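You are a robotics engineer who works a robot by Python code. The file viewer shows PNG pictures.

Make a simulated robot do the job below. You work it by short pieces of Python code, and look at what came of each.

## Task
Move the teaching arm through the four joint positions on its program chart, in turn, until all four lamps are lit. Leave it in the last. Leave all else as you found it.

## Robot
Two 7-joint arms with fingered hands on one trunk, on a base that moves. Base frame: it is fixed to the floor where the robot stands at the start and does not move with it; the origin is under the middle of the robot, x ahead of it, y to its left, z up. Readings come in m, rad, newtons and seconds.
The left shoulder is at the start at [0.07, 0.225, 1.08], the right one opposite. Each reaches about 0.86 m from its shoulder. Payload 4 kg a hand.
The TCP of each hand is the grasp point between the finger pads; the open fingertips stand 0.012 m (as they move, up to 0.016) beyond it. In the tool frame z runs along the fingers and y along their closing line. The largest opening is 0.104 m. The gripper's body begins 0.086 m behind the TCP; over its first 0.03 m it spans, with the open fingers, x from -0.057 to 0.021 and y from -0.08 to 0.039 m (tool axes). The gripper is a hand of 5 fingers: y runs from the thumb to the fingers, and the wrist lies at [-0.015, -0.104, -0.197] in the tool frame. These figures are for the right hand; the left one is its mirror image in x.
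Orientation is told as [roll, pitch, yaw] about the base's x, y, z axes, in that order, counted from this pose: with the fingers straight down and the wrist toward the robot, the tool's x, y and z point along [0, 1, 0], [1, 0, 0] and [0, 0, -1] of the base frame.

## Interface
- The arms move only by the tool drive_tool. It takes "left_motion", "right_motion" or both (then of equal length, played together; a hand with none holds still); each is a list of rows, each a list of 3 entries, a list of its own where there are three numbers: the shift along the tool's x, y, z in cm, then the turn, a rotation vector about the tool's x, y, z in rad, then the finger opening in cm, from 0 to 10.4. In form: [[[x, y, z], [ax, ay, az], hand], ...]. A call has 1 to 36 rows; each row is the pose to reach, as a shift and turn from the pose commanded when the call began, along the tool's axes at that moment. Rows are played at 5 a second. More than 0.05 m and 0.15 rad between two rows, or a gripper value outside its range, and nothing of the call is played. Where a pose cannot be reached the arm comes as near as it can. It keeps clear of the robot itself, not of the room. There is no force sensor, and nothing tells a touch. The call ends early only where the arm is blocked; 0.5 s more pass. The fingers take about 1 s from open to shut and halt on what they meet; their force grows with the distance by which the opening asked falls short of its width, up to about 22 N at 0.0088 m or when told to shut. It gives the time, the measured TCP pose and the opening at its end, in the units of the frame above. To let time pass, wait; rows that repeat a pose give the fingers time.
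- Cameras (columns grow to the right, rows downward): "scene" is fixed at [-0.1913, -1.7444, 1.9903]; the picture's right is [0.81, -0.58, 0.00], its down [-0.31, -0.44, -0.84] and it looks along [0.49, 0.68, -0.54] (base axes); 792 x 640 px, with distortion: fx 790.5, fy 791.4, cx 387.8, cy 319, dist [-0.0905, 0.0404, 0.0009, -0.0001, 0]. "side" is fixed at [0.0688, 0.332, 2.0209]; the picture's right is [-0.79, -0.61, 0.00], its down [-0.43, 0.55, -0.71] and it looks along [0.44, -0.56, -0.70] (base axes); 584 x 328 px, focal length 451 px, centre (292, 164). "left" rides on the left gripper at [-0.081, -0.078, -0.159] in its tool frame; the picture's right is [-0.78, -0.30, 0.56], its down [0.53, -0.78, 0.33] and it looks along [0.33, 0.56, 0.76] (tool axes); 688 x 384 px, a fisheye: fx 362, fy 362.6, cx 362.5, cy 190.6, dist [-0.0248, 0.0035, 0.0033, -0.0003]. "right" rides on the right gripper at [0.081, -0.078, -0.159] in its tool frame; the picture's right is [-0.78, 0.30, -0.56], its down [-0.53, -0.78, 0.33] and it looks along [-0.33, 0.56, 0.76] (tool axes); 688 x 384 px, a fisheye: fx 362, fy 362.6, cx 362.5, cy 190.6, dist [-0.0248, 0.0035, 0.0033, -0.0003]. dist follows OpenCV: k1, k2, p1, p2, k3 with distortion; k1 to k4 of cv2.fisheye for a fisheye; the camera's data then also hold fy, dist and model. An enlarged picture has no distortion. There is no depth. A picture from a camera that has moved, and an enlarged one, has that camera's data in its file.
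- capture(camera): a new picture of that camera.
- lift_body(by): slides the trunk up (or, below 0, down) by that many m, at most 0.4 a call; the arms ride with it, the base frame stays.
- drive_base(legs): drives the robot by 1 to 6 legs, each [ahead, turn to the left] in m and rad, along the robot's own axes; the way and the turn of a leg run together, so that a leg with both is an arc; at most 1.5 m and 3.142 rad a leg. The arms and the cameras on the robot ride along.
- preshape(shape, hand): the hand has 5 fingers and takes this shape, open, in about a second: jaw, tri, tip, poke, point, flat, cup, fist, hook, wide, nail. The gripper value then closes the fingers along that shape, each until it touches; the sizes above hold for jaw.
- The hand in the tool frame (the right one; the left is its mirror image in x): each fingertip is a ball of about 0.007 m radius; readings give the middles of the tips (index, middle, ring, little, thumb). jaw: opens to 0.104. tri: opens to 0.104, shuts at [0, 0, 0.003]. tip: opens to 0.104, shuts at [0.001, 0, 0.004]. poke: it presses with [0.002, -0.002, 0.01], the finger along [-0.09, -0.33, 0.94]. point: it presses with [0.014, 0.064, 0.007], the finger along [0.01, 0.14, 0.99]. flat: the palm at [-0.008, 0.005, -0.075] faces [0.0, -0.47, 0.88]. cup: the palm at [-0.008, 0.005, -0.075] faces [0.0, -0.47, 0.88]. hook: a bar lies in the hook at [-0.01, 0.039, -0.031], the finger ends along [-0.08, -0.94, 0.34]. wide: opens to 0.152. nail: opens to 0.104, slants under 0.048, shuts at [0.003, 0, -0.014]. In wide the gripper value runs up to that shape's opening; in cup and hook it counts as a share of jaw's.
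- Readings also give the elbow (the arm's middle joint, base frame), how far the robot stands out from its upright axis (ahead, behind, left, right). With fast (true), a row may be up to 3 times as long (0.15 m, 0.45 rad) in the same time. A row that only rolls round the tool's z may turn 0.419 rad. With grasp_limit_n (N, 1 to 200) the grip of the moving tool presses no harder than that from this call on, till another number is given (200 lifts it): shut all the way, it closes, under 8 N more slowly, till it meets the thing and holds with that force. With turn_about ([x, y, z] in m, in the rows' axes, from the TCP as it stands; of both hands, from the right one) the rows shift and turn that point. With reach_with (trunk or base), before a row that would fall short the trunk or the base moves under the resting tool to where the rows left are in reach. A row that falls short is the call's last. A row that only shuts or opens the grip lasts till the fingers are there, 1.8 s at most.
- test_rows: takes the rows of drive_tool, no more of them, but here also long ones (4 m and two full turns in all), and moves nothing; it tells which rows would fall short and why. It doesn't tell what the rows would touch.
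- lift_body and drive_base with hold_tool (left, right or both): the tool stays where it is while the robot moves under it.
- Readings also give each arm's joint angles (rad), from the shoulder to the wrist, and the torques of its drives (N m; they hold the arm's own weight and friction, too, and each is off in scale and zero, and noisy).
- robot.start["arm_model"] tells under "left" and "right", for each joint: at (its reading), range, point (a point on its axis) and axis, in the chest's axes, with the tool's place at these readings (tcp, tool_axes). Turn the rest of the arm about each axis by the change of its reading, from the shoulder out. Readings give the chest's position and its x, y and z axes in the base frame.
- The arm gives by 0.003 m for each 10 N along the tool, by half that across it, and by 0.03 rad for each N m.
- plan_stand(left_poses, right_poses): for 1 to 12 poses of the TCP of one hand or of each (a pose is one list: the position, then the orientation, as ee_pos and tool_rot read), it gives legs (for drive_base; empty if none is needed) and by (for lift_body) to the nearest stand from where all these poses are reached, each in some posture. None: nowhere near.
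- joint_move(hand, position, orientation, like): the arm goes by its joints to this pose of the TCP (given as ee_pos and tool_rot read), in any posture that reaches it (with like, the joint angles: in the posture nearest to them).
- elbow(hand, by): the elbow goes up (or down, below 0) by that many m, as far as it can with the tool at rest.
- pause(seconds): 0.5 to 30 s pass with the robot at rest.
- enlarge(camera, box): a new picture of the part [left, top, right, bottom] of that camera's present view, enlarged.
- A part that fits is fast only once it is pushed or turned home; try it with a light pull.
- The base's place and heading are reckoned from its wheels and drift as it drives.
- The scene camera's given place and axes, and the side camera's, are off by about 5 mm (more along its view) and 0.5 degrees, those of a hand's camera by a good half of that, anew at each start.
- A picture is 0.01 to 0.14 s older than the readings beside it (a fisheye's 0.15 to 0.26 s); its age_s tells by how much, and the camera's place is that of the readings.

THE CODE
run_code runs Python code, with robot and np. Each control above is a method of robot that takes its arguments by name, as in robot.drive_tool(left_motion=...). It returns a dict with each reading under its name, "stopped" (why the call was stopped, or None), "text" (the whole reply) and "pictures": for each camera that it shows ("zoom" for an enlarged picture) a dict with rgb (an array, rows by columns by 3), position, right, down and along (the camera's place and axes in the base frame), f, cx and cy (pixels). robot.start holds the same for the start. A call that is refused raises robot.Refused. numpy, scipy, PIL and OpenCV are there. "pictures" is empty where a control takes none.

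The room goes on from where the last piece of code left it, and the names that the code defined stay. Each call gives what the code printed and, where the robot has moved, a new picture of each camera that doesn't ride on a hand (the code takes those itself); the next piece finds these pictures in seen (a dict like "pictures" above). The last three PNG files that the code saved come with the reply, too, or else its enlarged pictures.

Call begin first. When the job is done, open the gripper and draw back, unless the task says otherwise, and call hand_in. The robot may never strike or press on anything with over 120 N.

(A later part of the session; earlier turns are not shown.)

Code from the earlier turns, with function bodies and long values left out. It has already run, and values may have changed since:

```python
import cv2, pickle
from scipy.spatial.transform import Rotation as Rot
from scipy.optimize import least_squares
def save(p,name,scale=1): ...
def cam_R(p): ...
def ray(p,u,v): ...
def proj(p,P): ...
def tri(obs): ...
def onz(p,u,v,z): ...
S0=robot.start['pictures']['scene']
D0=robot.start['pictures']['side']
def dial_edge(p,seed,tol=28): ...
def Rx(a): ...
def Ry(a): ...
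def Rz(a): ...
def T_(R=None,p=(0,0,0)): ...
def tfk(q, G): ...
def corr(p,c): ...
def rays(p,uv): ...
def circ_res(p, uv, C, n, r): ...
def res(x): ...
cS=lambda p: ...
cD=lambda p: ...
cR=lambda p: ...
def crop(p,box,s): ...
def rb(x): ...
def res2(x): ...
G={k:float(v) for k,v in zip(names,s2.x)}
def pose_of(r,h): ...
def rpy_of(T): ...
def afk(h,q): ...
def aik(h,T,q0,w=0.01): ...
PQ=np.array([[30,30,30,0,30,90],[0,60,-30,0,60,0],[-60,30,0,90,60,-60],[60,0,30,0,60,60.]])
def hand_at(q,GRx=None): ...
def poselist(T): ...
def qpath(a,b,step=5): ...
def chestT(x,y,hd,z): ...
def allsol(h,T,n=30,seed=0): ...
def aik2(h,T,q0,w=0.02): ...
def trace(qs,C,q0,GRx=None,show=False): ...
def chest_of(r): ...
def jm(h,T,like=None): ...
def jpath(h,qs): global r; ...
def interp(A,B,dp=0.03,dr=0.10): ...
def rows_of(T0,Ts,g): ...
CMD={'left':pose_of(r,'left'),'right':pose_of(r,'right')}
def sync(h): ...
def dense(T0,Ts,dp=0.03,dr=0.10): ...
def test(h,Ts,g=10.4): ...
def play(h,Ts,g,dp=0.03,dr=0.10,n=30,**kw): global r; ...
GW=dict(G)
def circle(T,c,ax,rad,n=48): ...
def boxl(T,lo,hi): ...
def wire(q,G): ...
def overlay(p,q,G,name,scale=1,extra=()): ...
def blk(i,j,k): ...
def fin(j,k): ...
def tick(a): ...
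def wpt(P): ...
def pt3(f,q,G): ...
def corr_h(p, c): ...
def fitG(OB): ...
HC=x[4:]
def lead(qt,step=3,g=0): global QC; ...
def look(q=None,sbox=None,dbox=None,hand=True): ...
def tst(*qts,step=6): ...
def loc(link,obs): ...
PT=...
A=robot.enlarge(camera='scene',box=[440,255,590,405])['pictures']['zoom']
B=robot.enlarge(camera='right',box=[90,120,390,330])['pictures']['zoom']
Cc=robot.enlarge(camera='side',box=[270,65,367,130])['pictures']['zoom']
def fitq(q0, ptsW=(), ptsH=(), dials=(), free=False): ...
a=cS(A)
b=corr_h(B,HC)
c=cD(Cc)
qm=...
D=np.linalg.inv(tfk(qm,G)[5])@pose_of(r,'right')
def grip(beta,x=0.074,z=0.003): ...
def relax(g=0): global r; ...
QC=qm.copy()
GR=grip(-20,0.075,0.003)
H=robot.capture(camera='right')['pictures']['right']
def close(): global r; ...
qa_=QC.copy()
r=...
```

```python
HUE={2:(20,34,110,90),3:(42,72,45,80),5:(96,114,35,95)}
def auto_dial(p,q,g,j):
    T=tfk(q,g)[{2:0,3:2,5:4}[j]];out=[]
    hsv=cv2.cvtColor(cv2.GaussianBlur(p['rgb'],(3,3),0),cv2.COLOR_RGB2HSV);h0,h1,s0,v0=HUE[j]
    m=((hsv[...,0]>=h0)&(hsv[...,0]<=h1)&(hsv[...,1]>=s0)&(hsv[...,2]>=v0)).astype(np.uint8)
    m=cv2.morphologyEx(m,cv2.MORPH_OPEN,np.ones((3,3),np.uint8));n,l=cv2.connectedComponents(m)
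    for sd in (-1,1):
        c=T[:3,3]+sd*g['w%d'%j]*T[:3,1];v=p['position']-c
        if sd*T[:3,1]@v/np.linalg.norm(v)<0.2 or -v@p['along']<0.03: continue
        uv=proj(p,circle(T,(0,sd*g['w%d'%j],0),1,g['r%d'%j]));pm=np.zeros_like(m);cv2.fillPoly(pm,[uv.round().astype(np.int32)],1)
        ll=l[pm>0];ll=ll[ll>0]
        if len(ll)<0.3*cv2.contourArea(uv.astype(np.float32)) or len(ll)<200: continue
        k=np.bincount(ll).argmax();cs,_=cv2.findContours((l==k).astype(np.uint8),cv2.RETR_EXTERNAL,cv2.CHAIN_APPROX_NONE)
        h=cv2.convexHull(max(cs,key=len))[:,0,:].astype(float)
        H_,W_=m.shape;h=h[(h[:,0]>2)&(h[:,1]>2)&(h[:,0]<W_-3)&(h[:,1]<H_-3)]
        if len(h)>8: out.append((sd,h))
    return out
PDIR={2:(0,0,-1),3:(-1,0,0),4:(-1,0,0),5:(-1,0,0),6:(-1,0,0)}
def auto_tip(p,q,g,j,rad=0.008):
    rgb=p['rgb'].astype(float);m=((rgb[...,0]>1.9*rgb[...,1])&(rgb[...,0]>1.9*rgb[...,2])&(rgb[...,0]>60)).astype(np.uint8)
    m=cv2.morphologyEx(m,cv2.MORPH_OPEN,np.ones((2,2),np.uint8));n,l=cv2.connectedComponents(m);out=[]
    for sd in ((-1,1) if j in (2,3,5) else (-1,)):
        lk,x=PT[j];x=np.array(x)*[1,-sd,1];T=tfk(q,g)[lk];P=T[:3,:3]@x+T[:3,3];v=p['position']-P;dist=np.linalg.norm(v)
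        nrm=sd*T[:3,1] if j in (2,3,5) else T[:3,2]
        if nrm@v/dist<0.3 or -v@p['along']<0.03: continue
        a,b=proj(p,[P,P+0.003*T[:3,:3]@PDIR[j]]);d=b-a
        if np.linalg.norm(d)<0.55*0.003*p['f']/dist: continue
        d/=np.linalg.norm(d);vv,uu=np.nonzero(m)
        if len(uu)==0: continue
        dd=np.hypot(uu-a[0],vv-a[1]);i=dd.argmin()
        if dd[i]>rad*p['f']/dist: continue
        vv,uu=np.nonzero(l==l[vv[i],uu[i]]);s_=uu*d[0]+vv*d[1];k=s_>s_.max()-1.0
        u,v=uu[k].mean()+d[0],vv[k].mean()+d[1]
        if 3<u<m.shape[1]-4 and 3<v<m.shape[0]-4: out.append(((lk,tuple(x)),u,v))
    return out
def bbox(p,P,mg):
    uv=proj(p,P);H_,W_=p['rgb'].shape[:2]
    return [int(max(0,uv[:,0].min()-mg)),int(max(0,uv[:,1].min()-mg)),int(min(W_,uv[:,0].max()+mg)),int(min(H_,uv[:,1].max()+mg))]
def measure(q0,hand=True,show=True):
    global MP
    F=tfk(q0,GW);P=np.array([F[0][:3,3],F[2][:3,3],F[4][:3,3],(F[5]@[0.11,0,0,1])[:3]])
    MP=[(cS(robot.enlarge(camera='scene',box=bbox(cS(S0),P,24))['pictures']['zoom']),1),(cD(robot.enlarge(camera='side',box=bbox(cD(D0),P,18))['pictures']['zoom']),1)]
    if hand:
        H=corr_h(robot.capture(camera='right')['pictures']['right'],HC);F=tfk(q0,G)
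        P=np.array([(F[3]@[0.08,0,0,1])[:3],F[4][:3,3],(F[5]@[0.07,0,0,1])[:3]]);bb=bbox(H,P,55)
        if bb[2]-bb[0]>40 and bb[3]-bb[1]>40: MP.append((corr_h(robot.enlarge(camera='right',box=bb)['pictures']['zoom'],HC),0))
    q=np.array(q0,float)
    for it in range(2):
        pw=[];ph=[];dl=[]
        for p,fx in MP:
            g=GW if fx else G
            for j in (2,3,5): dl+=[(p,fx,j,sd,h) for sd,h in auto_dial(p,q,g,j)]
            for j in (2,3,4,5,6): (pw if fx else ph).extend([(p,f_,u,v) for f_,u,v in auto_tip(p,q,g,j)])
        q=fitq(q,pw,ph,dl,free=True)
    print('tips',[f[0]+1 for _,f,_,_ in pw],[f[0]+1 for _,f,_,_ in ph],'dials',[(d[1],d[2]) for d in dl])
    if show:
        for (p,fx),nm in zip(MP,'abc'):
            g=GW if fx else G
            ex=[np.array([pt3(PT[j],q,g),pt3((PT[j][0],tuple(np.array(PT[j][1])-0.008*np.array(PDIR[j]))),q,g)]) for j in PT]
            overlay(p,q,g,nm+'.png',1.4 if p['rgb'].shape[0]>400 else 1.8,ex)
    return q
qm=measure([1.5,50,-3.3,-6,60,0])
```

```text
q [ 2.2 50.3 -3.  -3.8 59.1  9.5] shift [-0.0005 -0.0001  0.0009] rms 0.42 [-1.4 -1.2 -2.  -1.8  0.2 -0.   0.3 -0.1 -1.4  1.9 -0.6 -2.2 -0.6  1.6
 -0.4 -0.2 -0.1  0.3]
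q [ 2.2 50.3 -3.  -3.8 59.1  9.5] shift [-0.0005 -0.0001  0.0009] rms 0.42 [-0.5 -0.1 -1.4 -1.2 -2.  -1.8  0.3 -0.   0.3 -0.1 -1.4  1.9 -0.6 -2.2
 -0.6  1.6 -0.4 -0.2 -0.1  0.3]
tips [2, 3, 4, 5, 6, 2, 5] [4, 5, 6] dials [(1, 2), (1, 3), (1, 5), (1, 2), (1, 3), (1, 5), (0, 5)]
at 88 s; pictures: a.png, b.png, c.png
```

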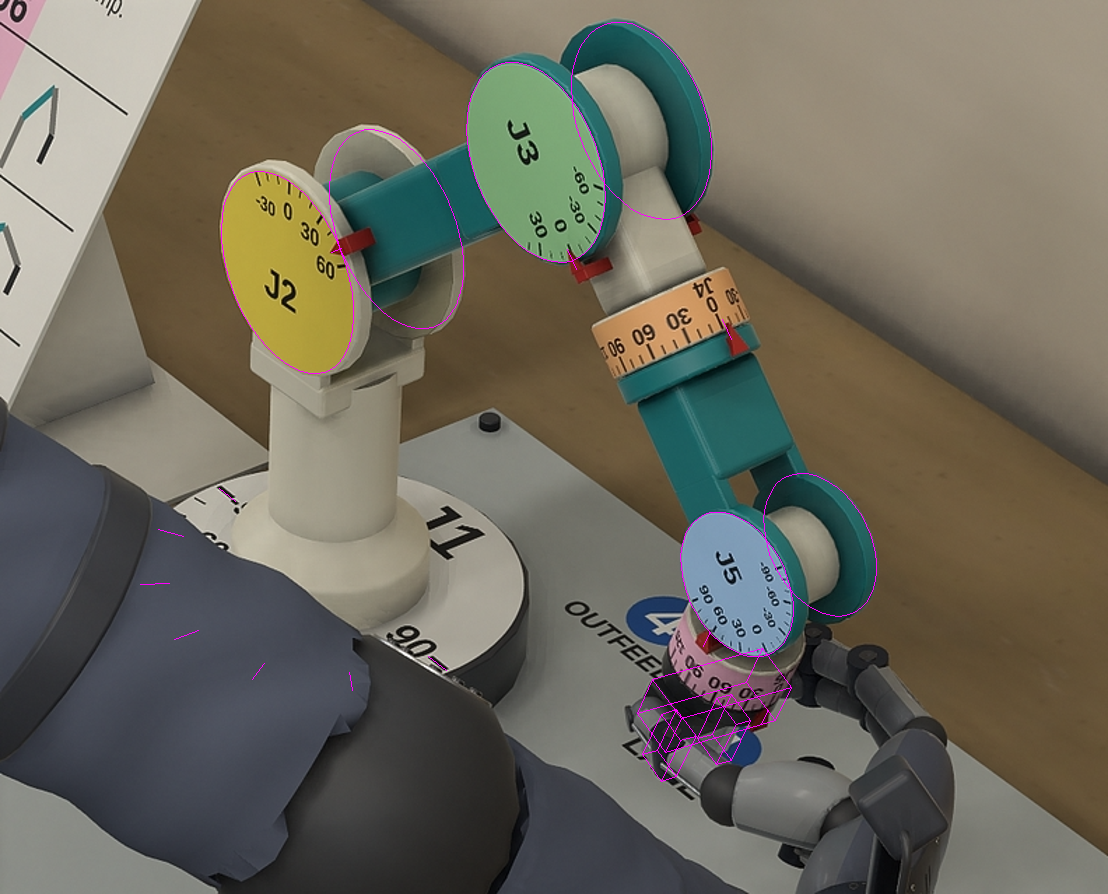

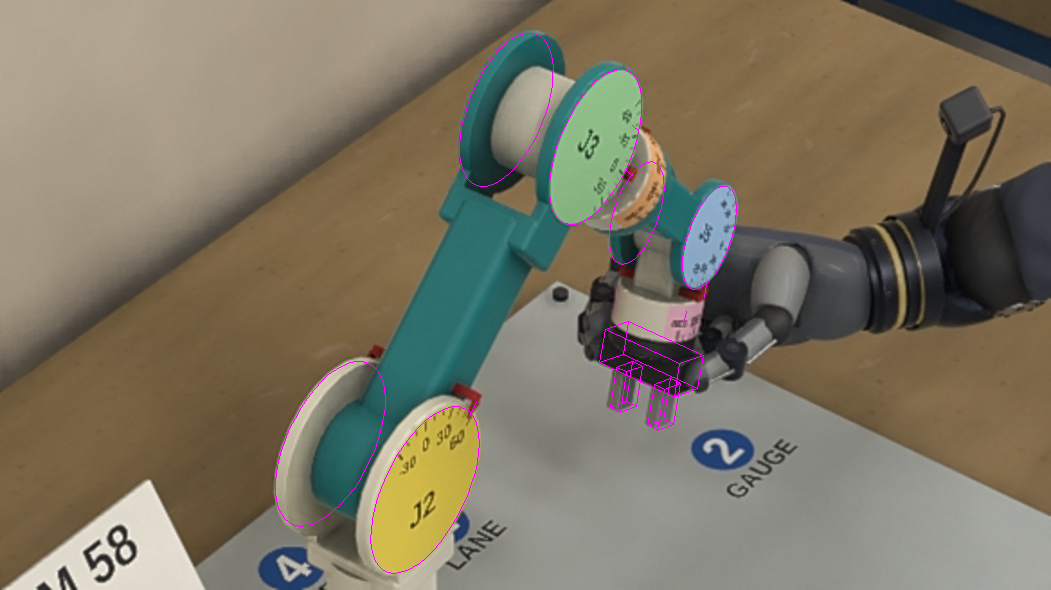

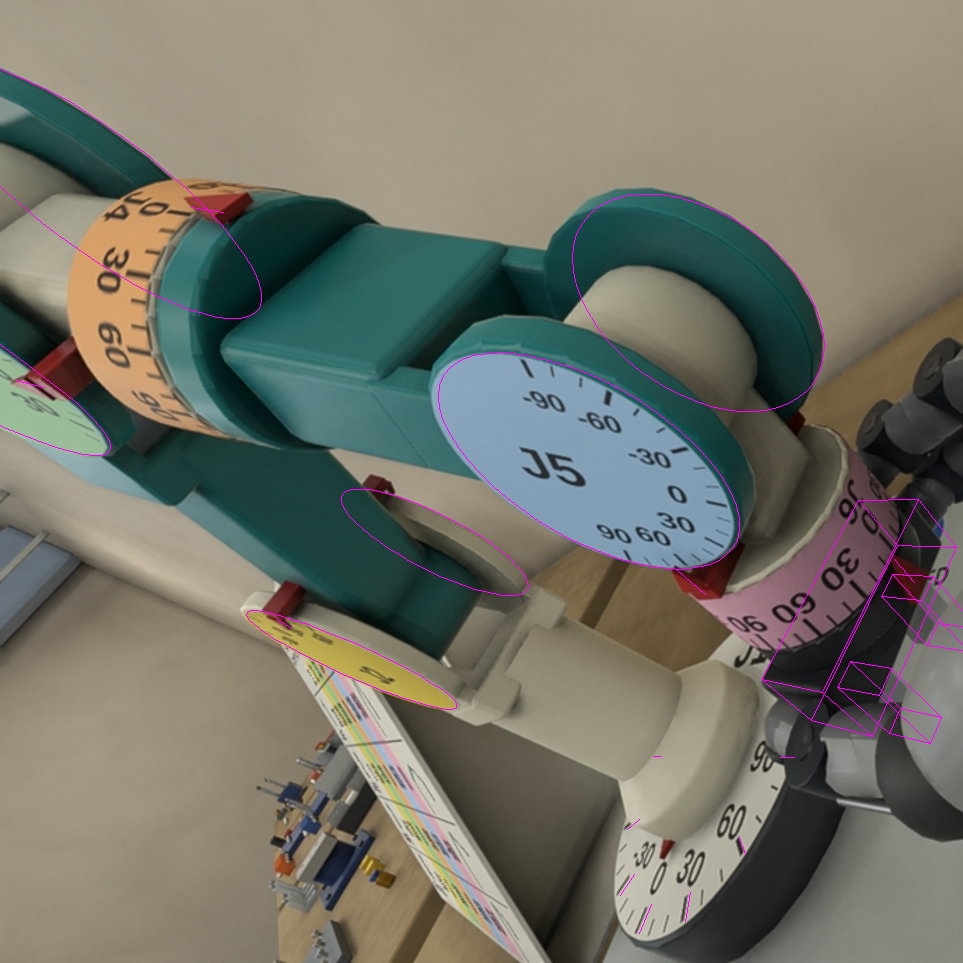

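```python
def rebase(qm):
    global GR,QC
    QC=np.array(qm,float);GR=np.linalg.inv(tfk(QC,G)[5])@CMD['right'];print('grip',GR[:3,3],np.degrees(Rot.from_matrix(grip(0)[:3,:3].T@GR[:3,:3]).as_rotvec()))
rebase(qm);qt=qm.copy();qt[3:]=[0,60,-0.5]
if tst(qt,step=2): lead(qt,step=1.5)
r=robot.pause(seconds=0.7);print(r['right_fingertips'])
qm=measure(qt)
```

```text
grip [0.0737 0.0001 0.0012] [  6.8605 -18.2219  -4.7828]
right hand would fall short: row 6 (row 6: the arm is stretched; short by 0.004 m and 0.035 rad; the last pose is in reach with the trunk moved by -0.1 m; with reach_with the robot looks for a place from which the rows are in reach)
[[0.0089, 0.0324, 0.0035], [-0.0086, 0.031, 0.0041], [-0.0265, -0.0047, -0.0646], [-0.0369, -0.0063, -0.0699], [0.0006, -0.0315, 0.0034]]
q [ 2.2 50.3 -3.  -3.7 58.6  9.4] shift [-0.0006 -0.0002  0.0009] rms 0.4 [-0.7 -0.2 -0.9 -1.4 -1.9 -1.7  0.4  0.   0.4 -0.3 -1.5  1.9 -0.4 -2.
 -0.5  1.7 -0.  -0.4 -0.5  0.2]
q [ 2.2 50.3 -3.  -3.6 58.6  9.5] shift [-0.0006 -0.0002  0.0009] rms 0.4 [-0.7 -0.2 -0.9 -1.4 -1.9 -1.7  0.4  0.   0.4 -0.4 -1.5  1.9 -0.4 -2.
 -0.5  1.7 -0.  -0.4 -0.5  0.2]
tips [2, 3, 4, 5, 6, 2, 5] [4, 5, 6] dials [(1, 2), (1, 3), (1, 5), (1, 2), (1, 3), (1, 5), (0, 5)]
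at 89 s; pictures: scene, side, a.png, b.png, c.png
```

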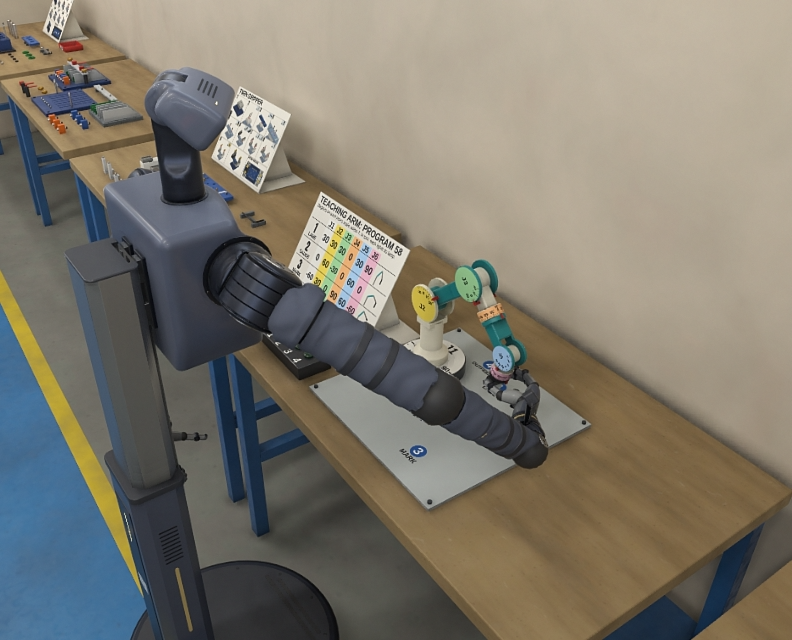

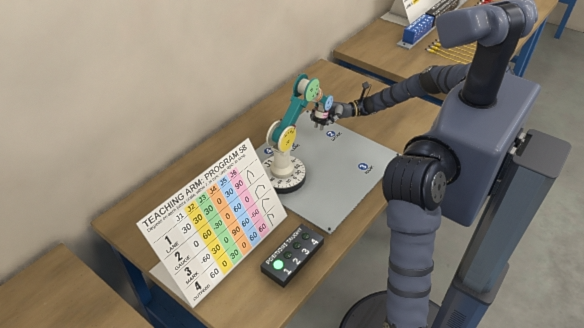

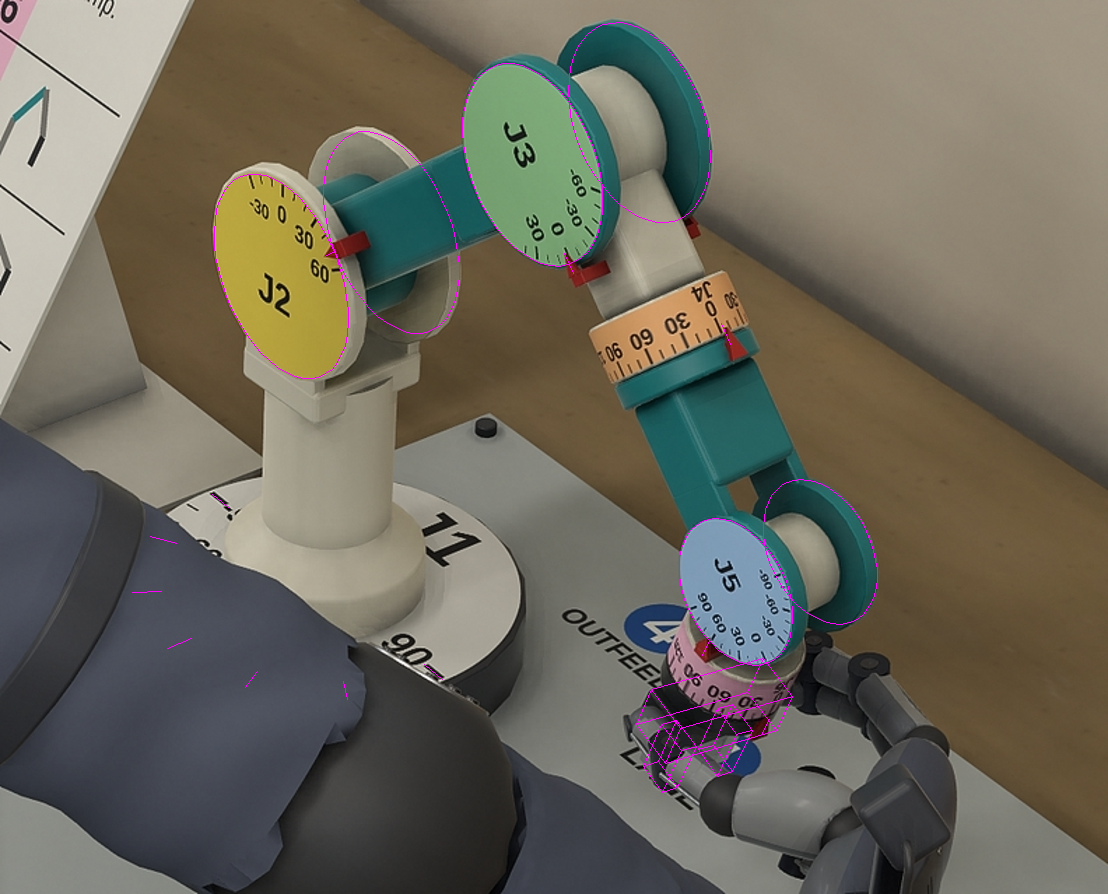

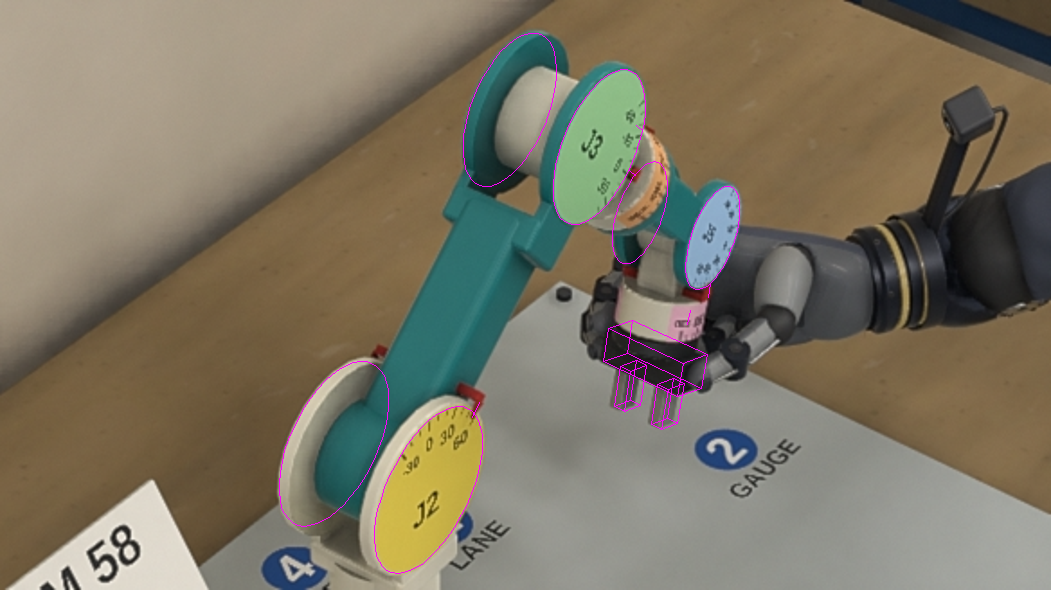

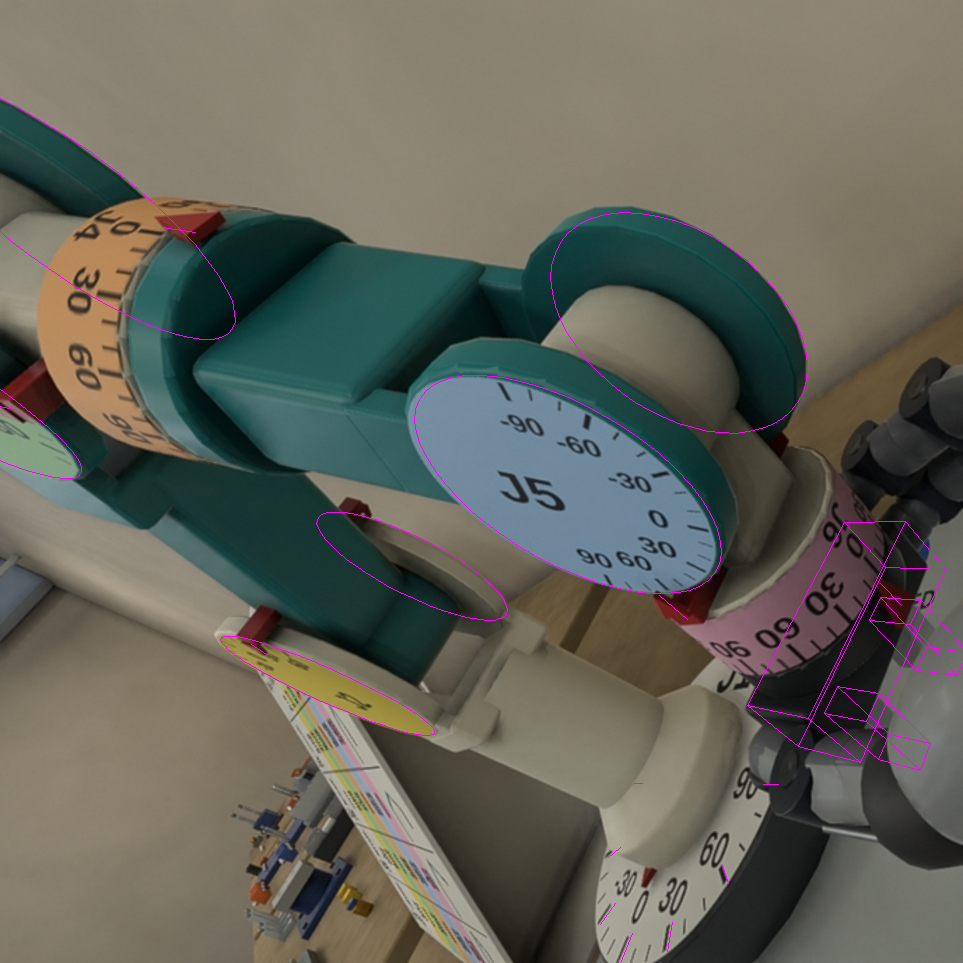

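```python
before=pose_of(r,'right')
r=robot.lift_body(by=-0.08,hold_tool='right');r=robot.pause(seconds=0.6);print(np.linalg.inv(before)@pose_of(r,'right'),r['right_joint angles'],r['left_ee_pos'],r['chest position'])
if tst(qt,step=2): lead(qt,step=1.5)
r=robot.pause(seconds=0.7);print(r['right_fingertips'])
qm=measure(qt)
```

```text
[[ 1.      0.007   0.002   0.0006]
 [-0.007   1.      0.0003 -0.0001]
 [-0.002  -0.0003  1.     -0.0011]
 [ 0.      0.      0.      1.    ]] [1.004, 0.89, -1.71, 1.056, 0.546, 0.93, 2.255] [0.2774, -0.1756, 0.4812] [0.177, -0.5417, 1.2806]
every row is in reach
right t 93.6 stopped None err mm [-0.2  0.9 -0.5] deg [-0.1  0.1  0.3] gap 0.0443 q [ 1.    0.76 -1.72  0.8   0.48  1.17  2.28]
[[0.0089, 0.0324, 0.0035], [-0.0079, 0.0312, 0.0039], [-0.0265, -0.0047, -0.0646], [-0.0369, -0.0063, -0.0699], [0.0002, -0.0315, 0.0024]]
q [ 1.8 50.3 -3.1  2.  59.9 -3.4] shift [ 0.0006 -0.0008 -0.0001] rms 0.38 [-0.8 -0.4 -1.1 -1.  -1.9 -1.3  0.1 -0.1  0.2  0.1 -1.4  2.1 -0.7 -1.5
 -0.4  0.7 -0.4 -0. ]
q [ 1.8 50.3 -3.1  2.  59.9 -3.4] shift [ 0.0006 -0.0008 -0.0001] rms 0.38 [-1.1 -1.  -1.9 -1.3  0.1 -0.1  0.2  0.1 -1.4  2.1 -0.8 -1.5 -0.4  0.7
 -0.3 -0. ]
tips [3, 4, 5, 6, 2, 5] [4, 6] dials [(1, 2), (1, 3), (1, 5), (1, 2), (1, 3), (1, 5), (0, 5)]
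at 94 s; pictures: scene, side, a.png, b.png, c.png
```

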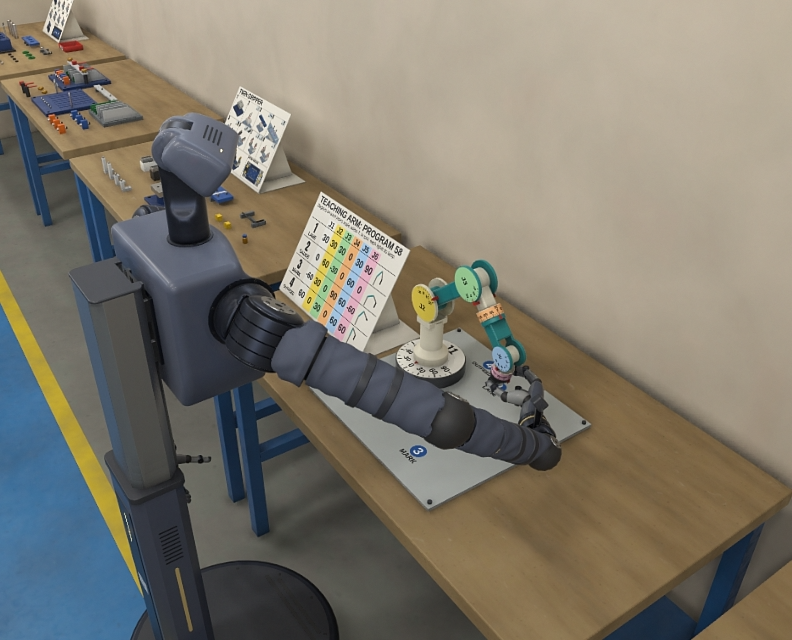

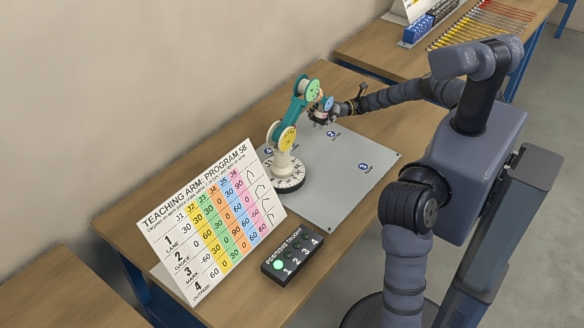

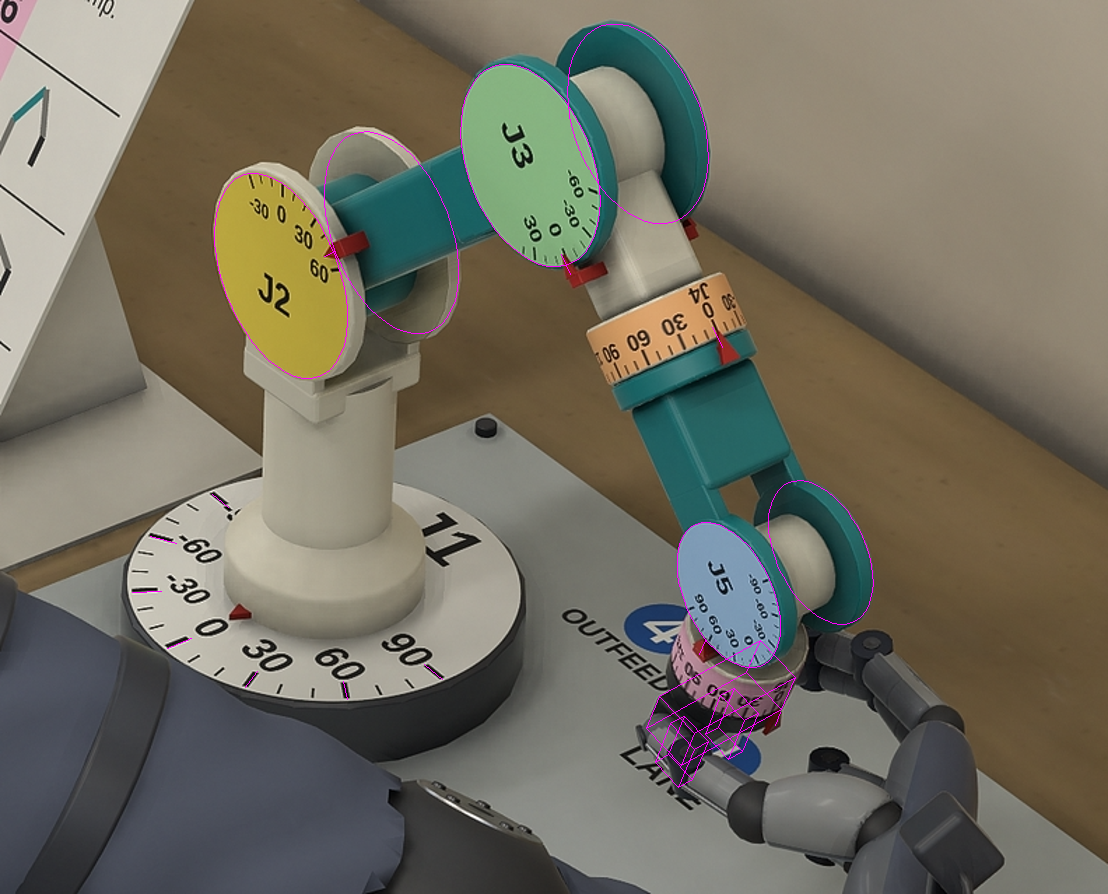

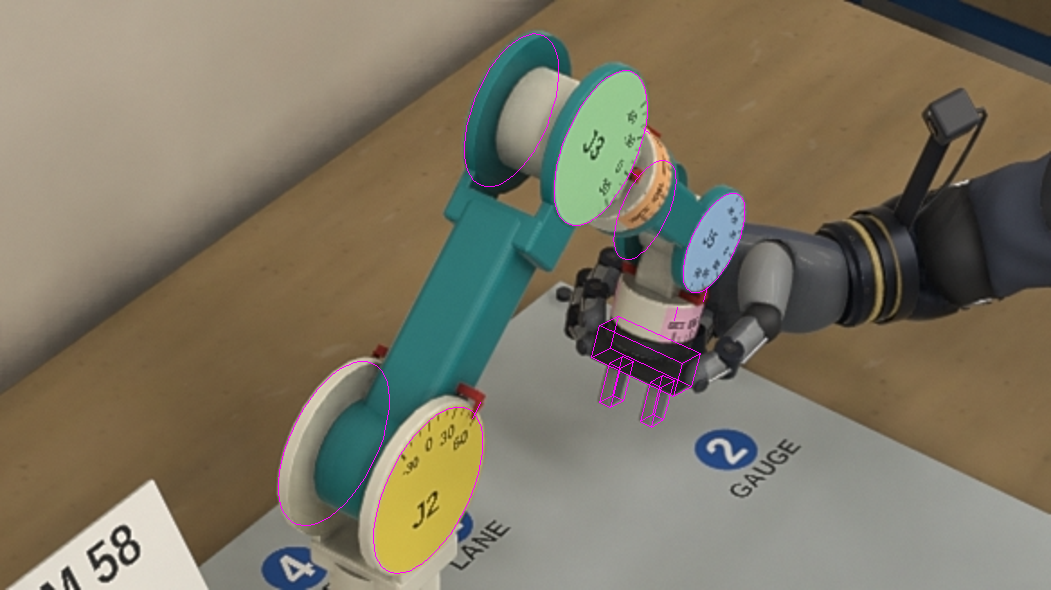

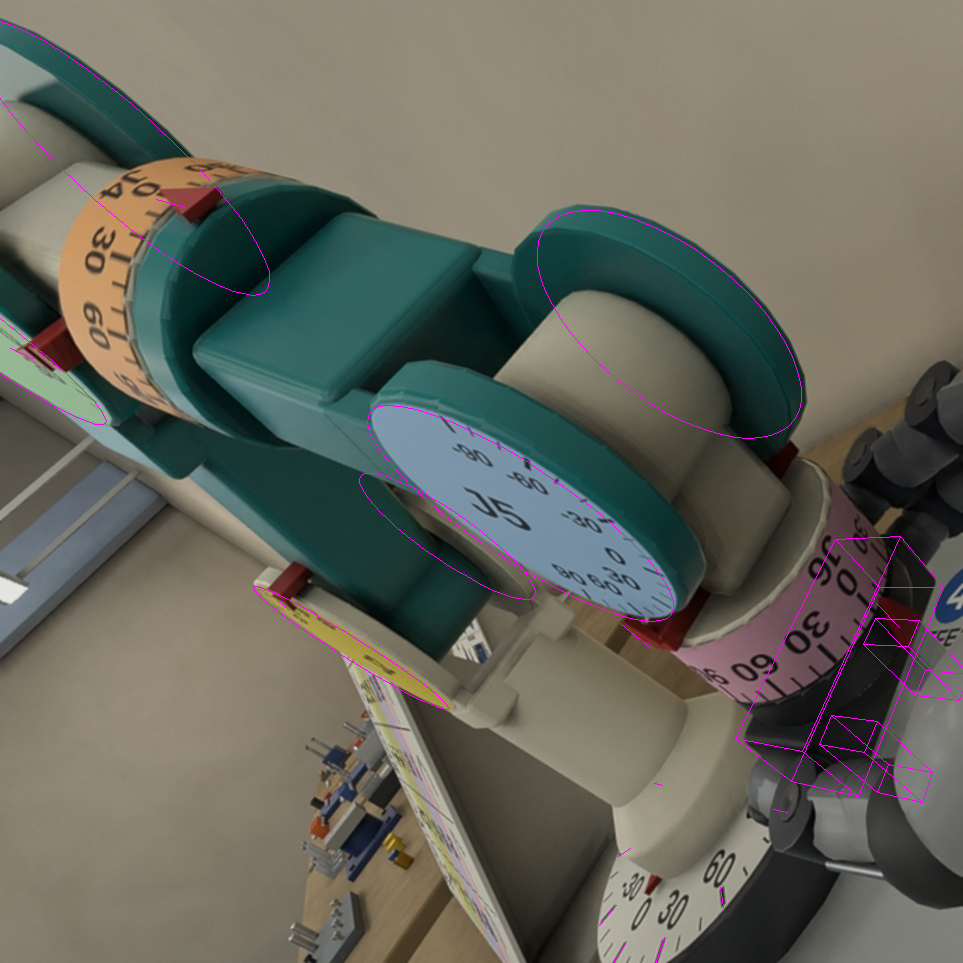

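```python
rebase(qm);qt=qm.copy();qt[3:]=[1,60,-0.5];lead(qt,step=1)
relax();play('right',[CMD['right']],8.0);r=robot.pause(seconds=0.6)
qm=measure(qt,show=False)
LINK=5
def hand_at(q,GRx=None): return tfk(q,G)[LINK]@(GR if GRx is None else GRx)
def dgrip(beta): return T_(np.array([[-1,0,0],[0,1,0],[0,0,-1.]]).T,(0.17,0,0))@T_(Ry(beta))@T_(None,(0,0,-0.001))
LINK=3;GR=dgrip(0);QC=qm.copy();Tg=hand_at(QC)
way=[CMD['right']@T_(None,(0.01,0,-0.04)),Tg@T_(None,(0,0,-0.06))]
q2a=[0,50,-30,0,60,0]
t=test('right',way+[Tg]+[hand_at(q) for q in qpath(QC,q2a,9)+qpath(q2a,PQ[1],9)+qpath(PQ[1],[0,30,-30,0,60,0],10)+qpath([0,30,-30,0,60,0],[0,30,0,0,60,0],10)+qpath([0,30,0,0,60,0],[-60,30,0,0,60,0],10)]);print(t)
if 'every row' in t:
    play('right',way,8.0,dp=0.015,dr=0.08);r=robot.pause(seconds=0.6);qm=measure(qm)
```

```text
grip [ 0.0738 -0.0005  0.0009] [  5.6585 -17.9925  -2.7652]
right t 95.9 stopped None err mm [-0.5  0.6  0.5] deg [-0.2 -0.  -0.1] gap 0.0441 q [ 0.99  0.79 -1.71  0.87  0.5   1.11  2.27]
right t 96.6 stopped None err mm [-0.1 -0.  -0.1] deg [-0.   0.1 -0.1] gap 0.0444 q [ 0.99  0.79 -1.7   0.87  0.5   1.11  2.27]
right t 98.1 stopped None err mm [-0.4  1.3 -0.7] deg [0.1 0.  0.1] gap 0.08 q [ 0.99  0.79 -1.7   0.86  0.5   1.11  2.27]
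q [ 1.5 50.3 -3.   2.  59.9 -1.6] shift [ 0.0011 -0.0013  0.0001] rms 0.4 [-1.2 -1.2 -1.9 -1.6  0.  -0.1  0.2  0.1 -1.3  2.3 -0.5 -1.9 -0.3  0.9
 -0.2  0. ]
q [ 1.5 50.3 -3.   2.  59.9 -1.6] shift [ 0.0011 -0.0013  0.0001] rms 0.4 [-1.2 -1.2 -1.9 -1.6  0.  -0.1  0.2  0.1 -1.3  2.3 -0.5 -1.9 -0.3  0.9
 -0.2  0. ]
tips [3, 4, 5, 6, 2, 5] [4, 6] dials [(1, 2), (1, 3), (1, 5), (1, 2), (1, 3), (1, 5), (0, 5)]
right hand would fall short: row 5, 6, 7, 8, 9, 10, 11, 12, 13, 14, 15, 16, 17, 18, 19, 20 (row 5: joint 3, 7 at its end (1 is at the shoulder); short by 0.027 m and 0.175 rad; the last pose is in reach with the trunk moved by -0.1 m; with reach_with the robot looks for a place from which the rows are in reach)
right fingertips at the last pose, as now bent (base frame): [[0.599, -0.696, 1.123], [0.585, -0.704, 1.114], [0.521, -0.677, 1.158], [0.509, -0.682, 1.158], [0.546, -0.617, 1.119]]
at 99 s; pictures: scene, side, 171_zoom.png, 172_zoom.png, 174_zoom.png
```

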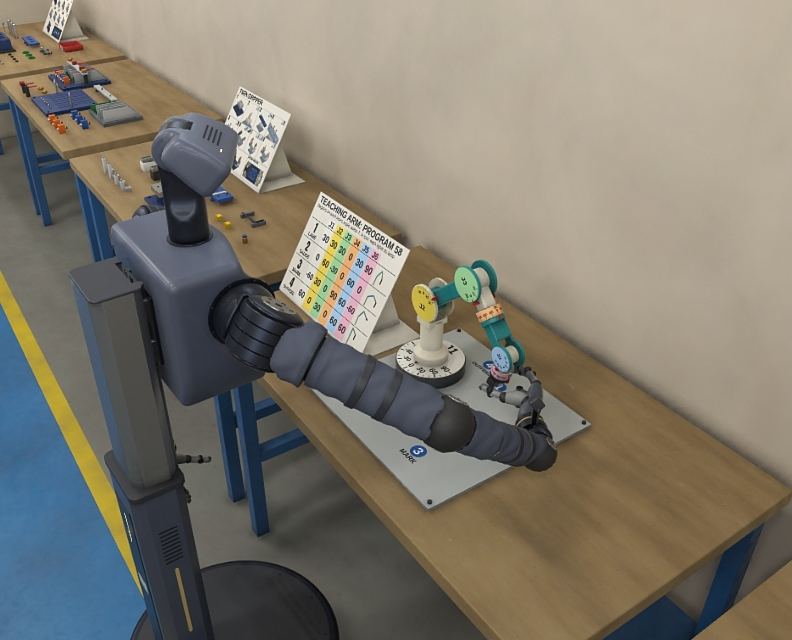

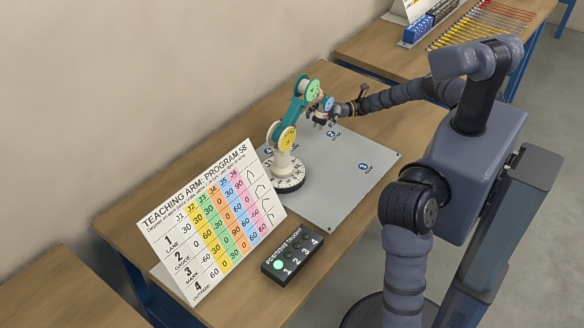

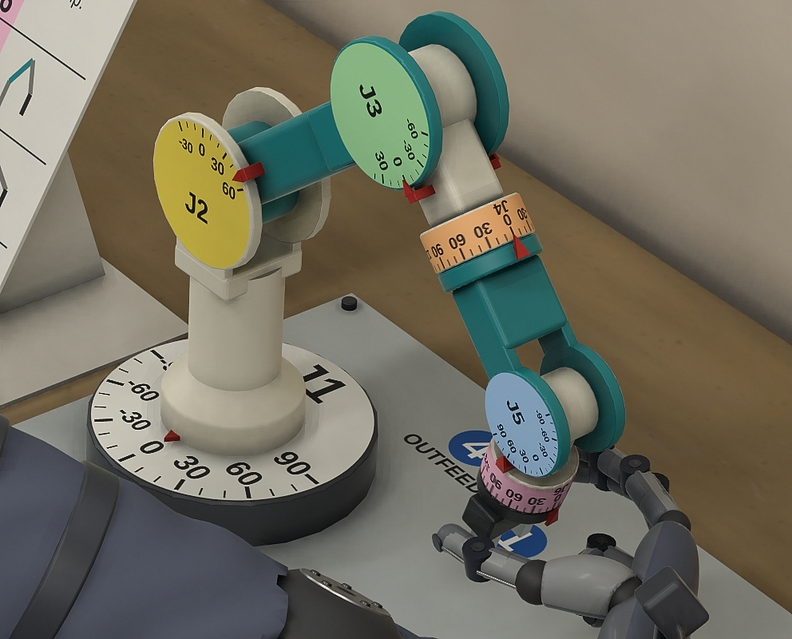

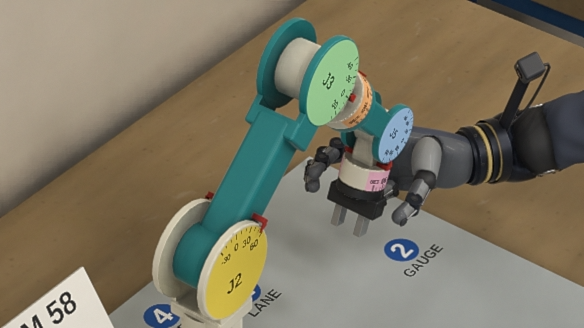

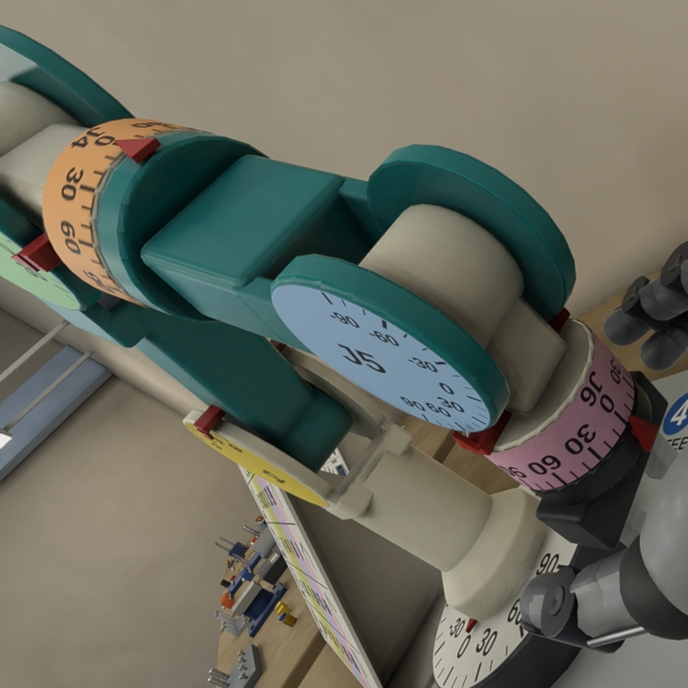

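```python
def pathq(a,*bs,step=10):
    o=[]
    for b in bs: o+=qpath(a,b,step);a=b
    return o
for beta in (15,25,35,45):
    GR=dgrip(beta);Tg=hand_at(QC);way=[CMD['right']@T_(None,(0.01,0,-0.04)),Tg@T_(None,(0,0,-0.055))]
    for nm,pq in (('a',pathq(QC,q2a,PQ[1],[0,30,-30,0,60,0],[0,30,0,0,60,0],[-60,30,0,0,60,0])),('b',pathq(QC,q2a,PQ[1],[0,45,-30,0,60,0],[0,45,-15,0,60,0],[0,30,-15,0,60,0],[0,30,0,0,60,0],[-60,30,0,0,60,0],step=8))):
        print(beta,nm,test('right',way+[Tg]+[hand_at(q) for q in pq]).split('\n')[0][:260])
```

```text
15 a right hand would fall short: row 6, 8, 9, 10, 11, 12, 13, 14, 15, 16, 17, 18, 19 (row 6: joint 3, 7 at its end (1 is at the shoulder); short by 0.018 m and 0.122 rad; the last pose is in reach with the trunk moved by 0.15 m; with reach_with the robot looks for
15 b right hand would fall short: row 7, 10, 11, 12, 14, 15, 16, 17, 18, 19, 20, 21, 22, 23, 24, 25 (row 7: joint 3, 7 at its end (1 is at the shoulder); short by 0.018 m and 0.105 rad; the last pose is in reach with the trunk moved by 0.15 m; with reach_with the r
25 a right hand would fall short: row 9, 10, 11, 12, 14, 15, 16, 17, 18, 19 (row 9: joint 3, 7 at its end (1 is at the shoulder); short by 0.048 m and 0.157 rad; the last pose is in reach with the trunk moved by 0.15 m; with reach_with the robot looks for a place f
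25 b right hand would fall short: row 11, 15, 16, 18, 19, 20, 21, 22, 23, 24, 25 (row 11: joint 3, 7 at its end (1 is at the shoulder); short by 0.021 m and 0.07 rad; the last pose is in reach with the trunk moved by 0.15 m; with reach_with the robot looks for a pl
35 a right hand would fall short: row 9, 10, 11, 12, 17, 18, 19 (row 9: joint 3, 7 at its end (1 is at the shoulder); short by 0.018 m and 0.07 rad; the last pose is in reach with the trunk moved by 0.15 m; with reach_with the robot looks for a place from which the
35 b right hand would fall short: row 15, 22, 23, 24, 25 (row 15: joint 3, 7 at its end (1 is at the shoulder); short by 0.007 m and 0.035 rad; the last pose is in reach with the trunk moved by 0.15 m; with reach_with the robot looks for a place from which the rows
45 a right hand would fall short: row 10, 11, 15, 17, 18, 19 (row 10: joint 3, 7 at its end (1 is at the shoulder); short by 0.04 m and 0.14 rad; the last pose is in reach with the trunk moved by 0.1 m; with reach_with the robot looks for a place from which the row
45 b right hand would fall short: row 20, 22, 23, 24, 25 (row 20: the arm can't take that pose from this posture; short by 0.029 m and 0.122 rad; the last pose is in reach with the trunk moved by 0.1 m; with reach_with the robot looks for a place from which the row
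at 99 s; pictures: scene, side
```

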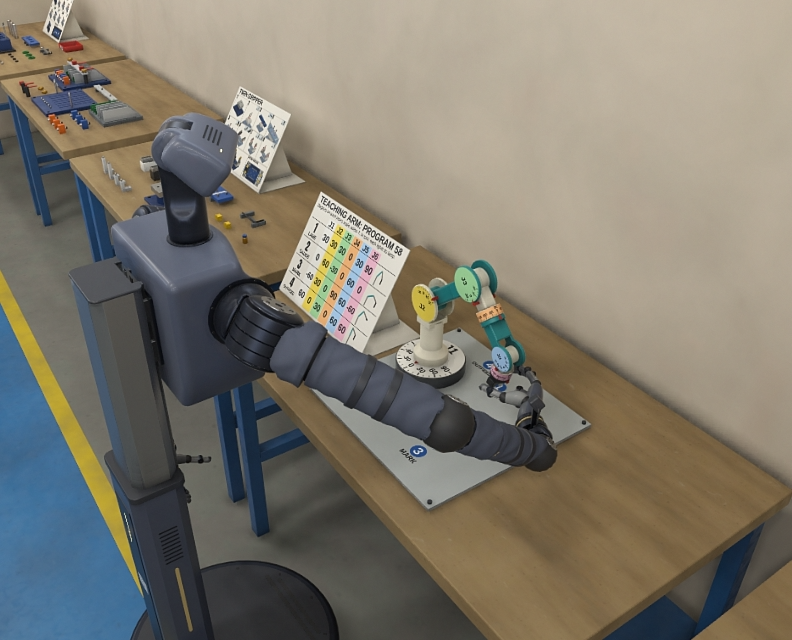

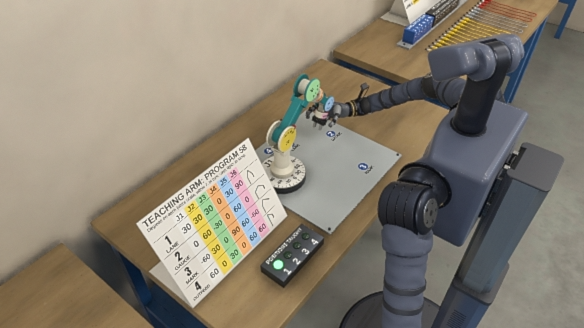

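```python
GR=dgrip(35);Tg=hand_at(QC);way=[CMD['right']@T_(None,(0.01,0,-0.04)),Tg@T_(None,(0,0,-0.055))]
play('right',way,8.0,dp=0.015,dr=0.08)
r=robot.lift_body(by=0.08,hold_tool='right');r=robot.pause(seconds=0.8);print(r['right_joint angles']);sync('right')
pq=pathq(QC,q2a,PQ[1],[0,45,-30,0,60,0],[0,45,-15,0,60,0],[0,30,-15,0,60,0],[0,30,0,0,60,0],[-30,30,0,0,60,0],step=8)
print(test('right',[Tg]+[hand_at(q) for q in pq]).split('\n')[0])
qm=measure(qm)
```

```text
right t 100.9 stopped None err mm [ 0.8  0.8 -1.2] deg [ 0.   0.3 -0. ] gap 0.0797 q [ 1.18  1.11 -1.73  1.18  0.39  0.89  2.41]
[1.038, 0.949, -1.756, 0.927, 0.496, 1.03, 2.292]
every row is in reach
q [ 1.5 50.3 -2.9  2.  59.9 -1.1] shift [ 0.0007  0.0006 -0.0003] rms 0.42 [-0.9 -1.3 -1.8 -1.8  0.1 -0.3 -0.  -0.  -1.3  2.2 -0.  -2.6 -0.9  0.7]
q [ 1.5 50.3 -2.9  2.  59.9 -1.1] shift [ 0.0007  0.0006 -0.0003] rms 0.42 [-0.9 -1.3 -1.8 -1.8  0.1 -0.3 -0.  -0.  -1.3  2.2 -0.  -2.6 -0.9  0.7]
tips [3, 4, 5, 6, 2, 5] [4] dials [(1, 2), (1, 3), (1, 5), (1, 2), (1, 3), (1, 5), (0, 5)]
at 104 s; pictures: scene, side, a.png, b.png, c.png
```

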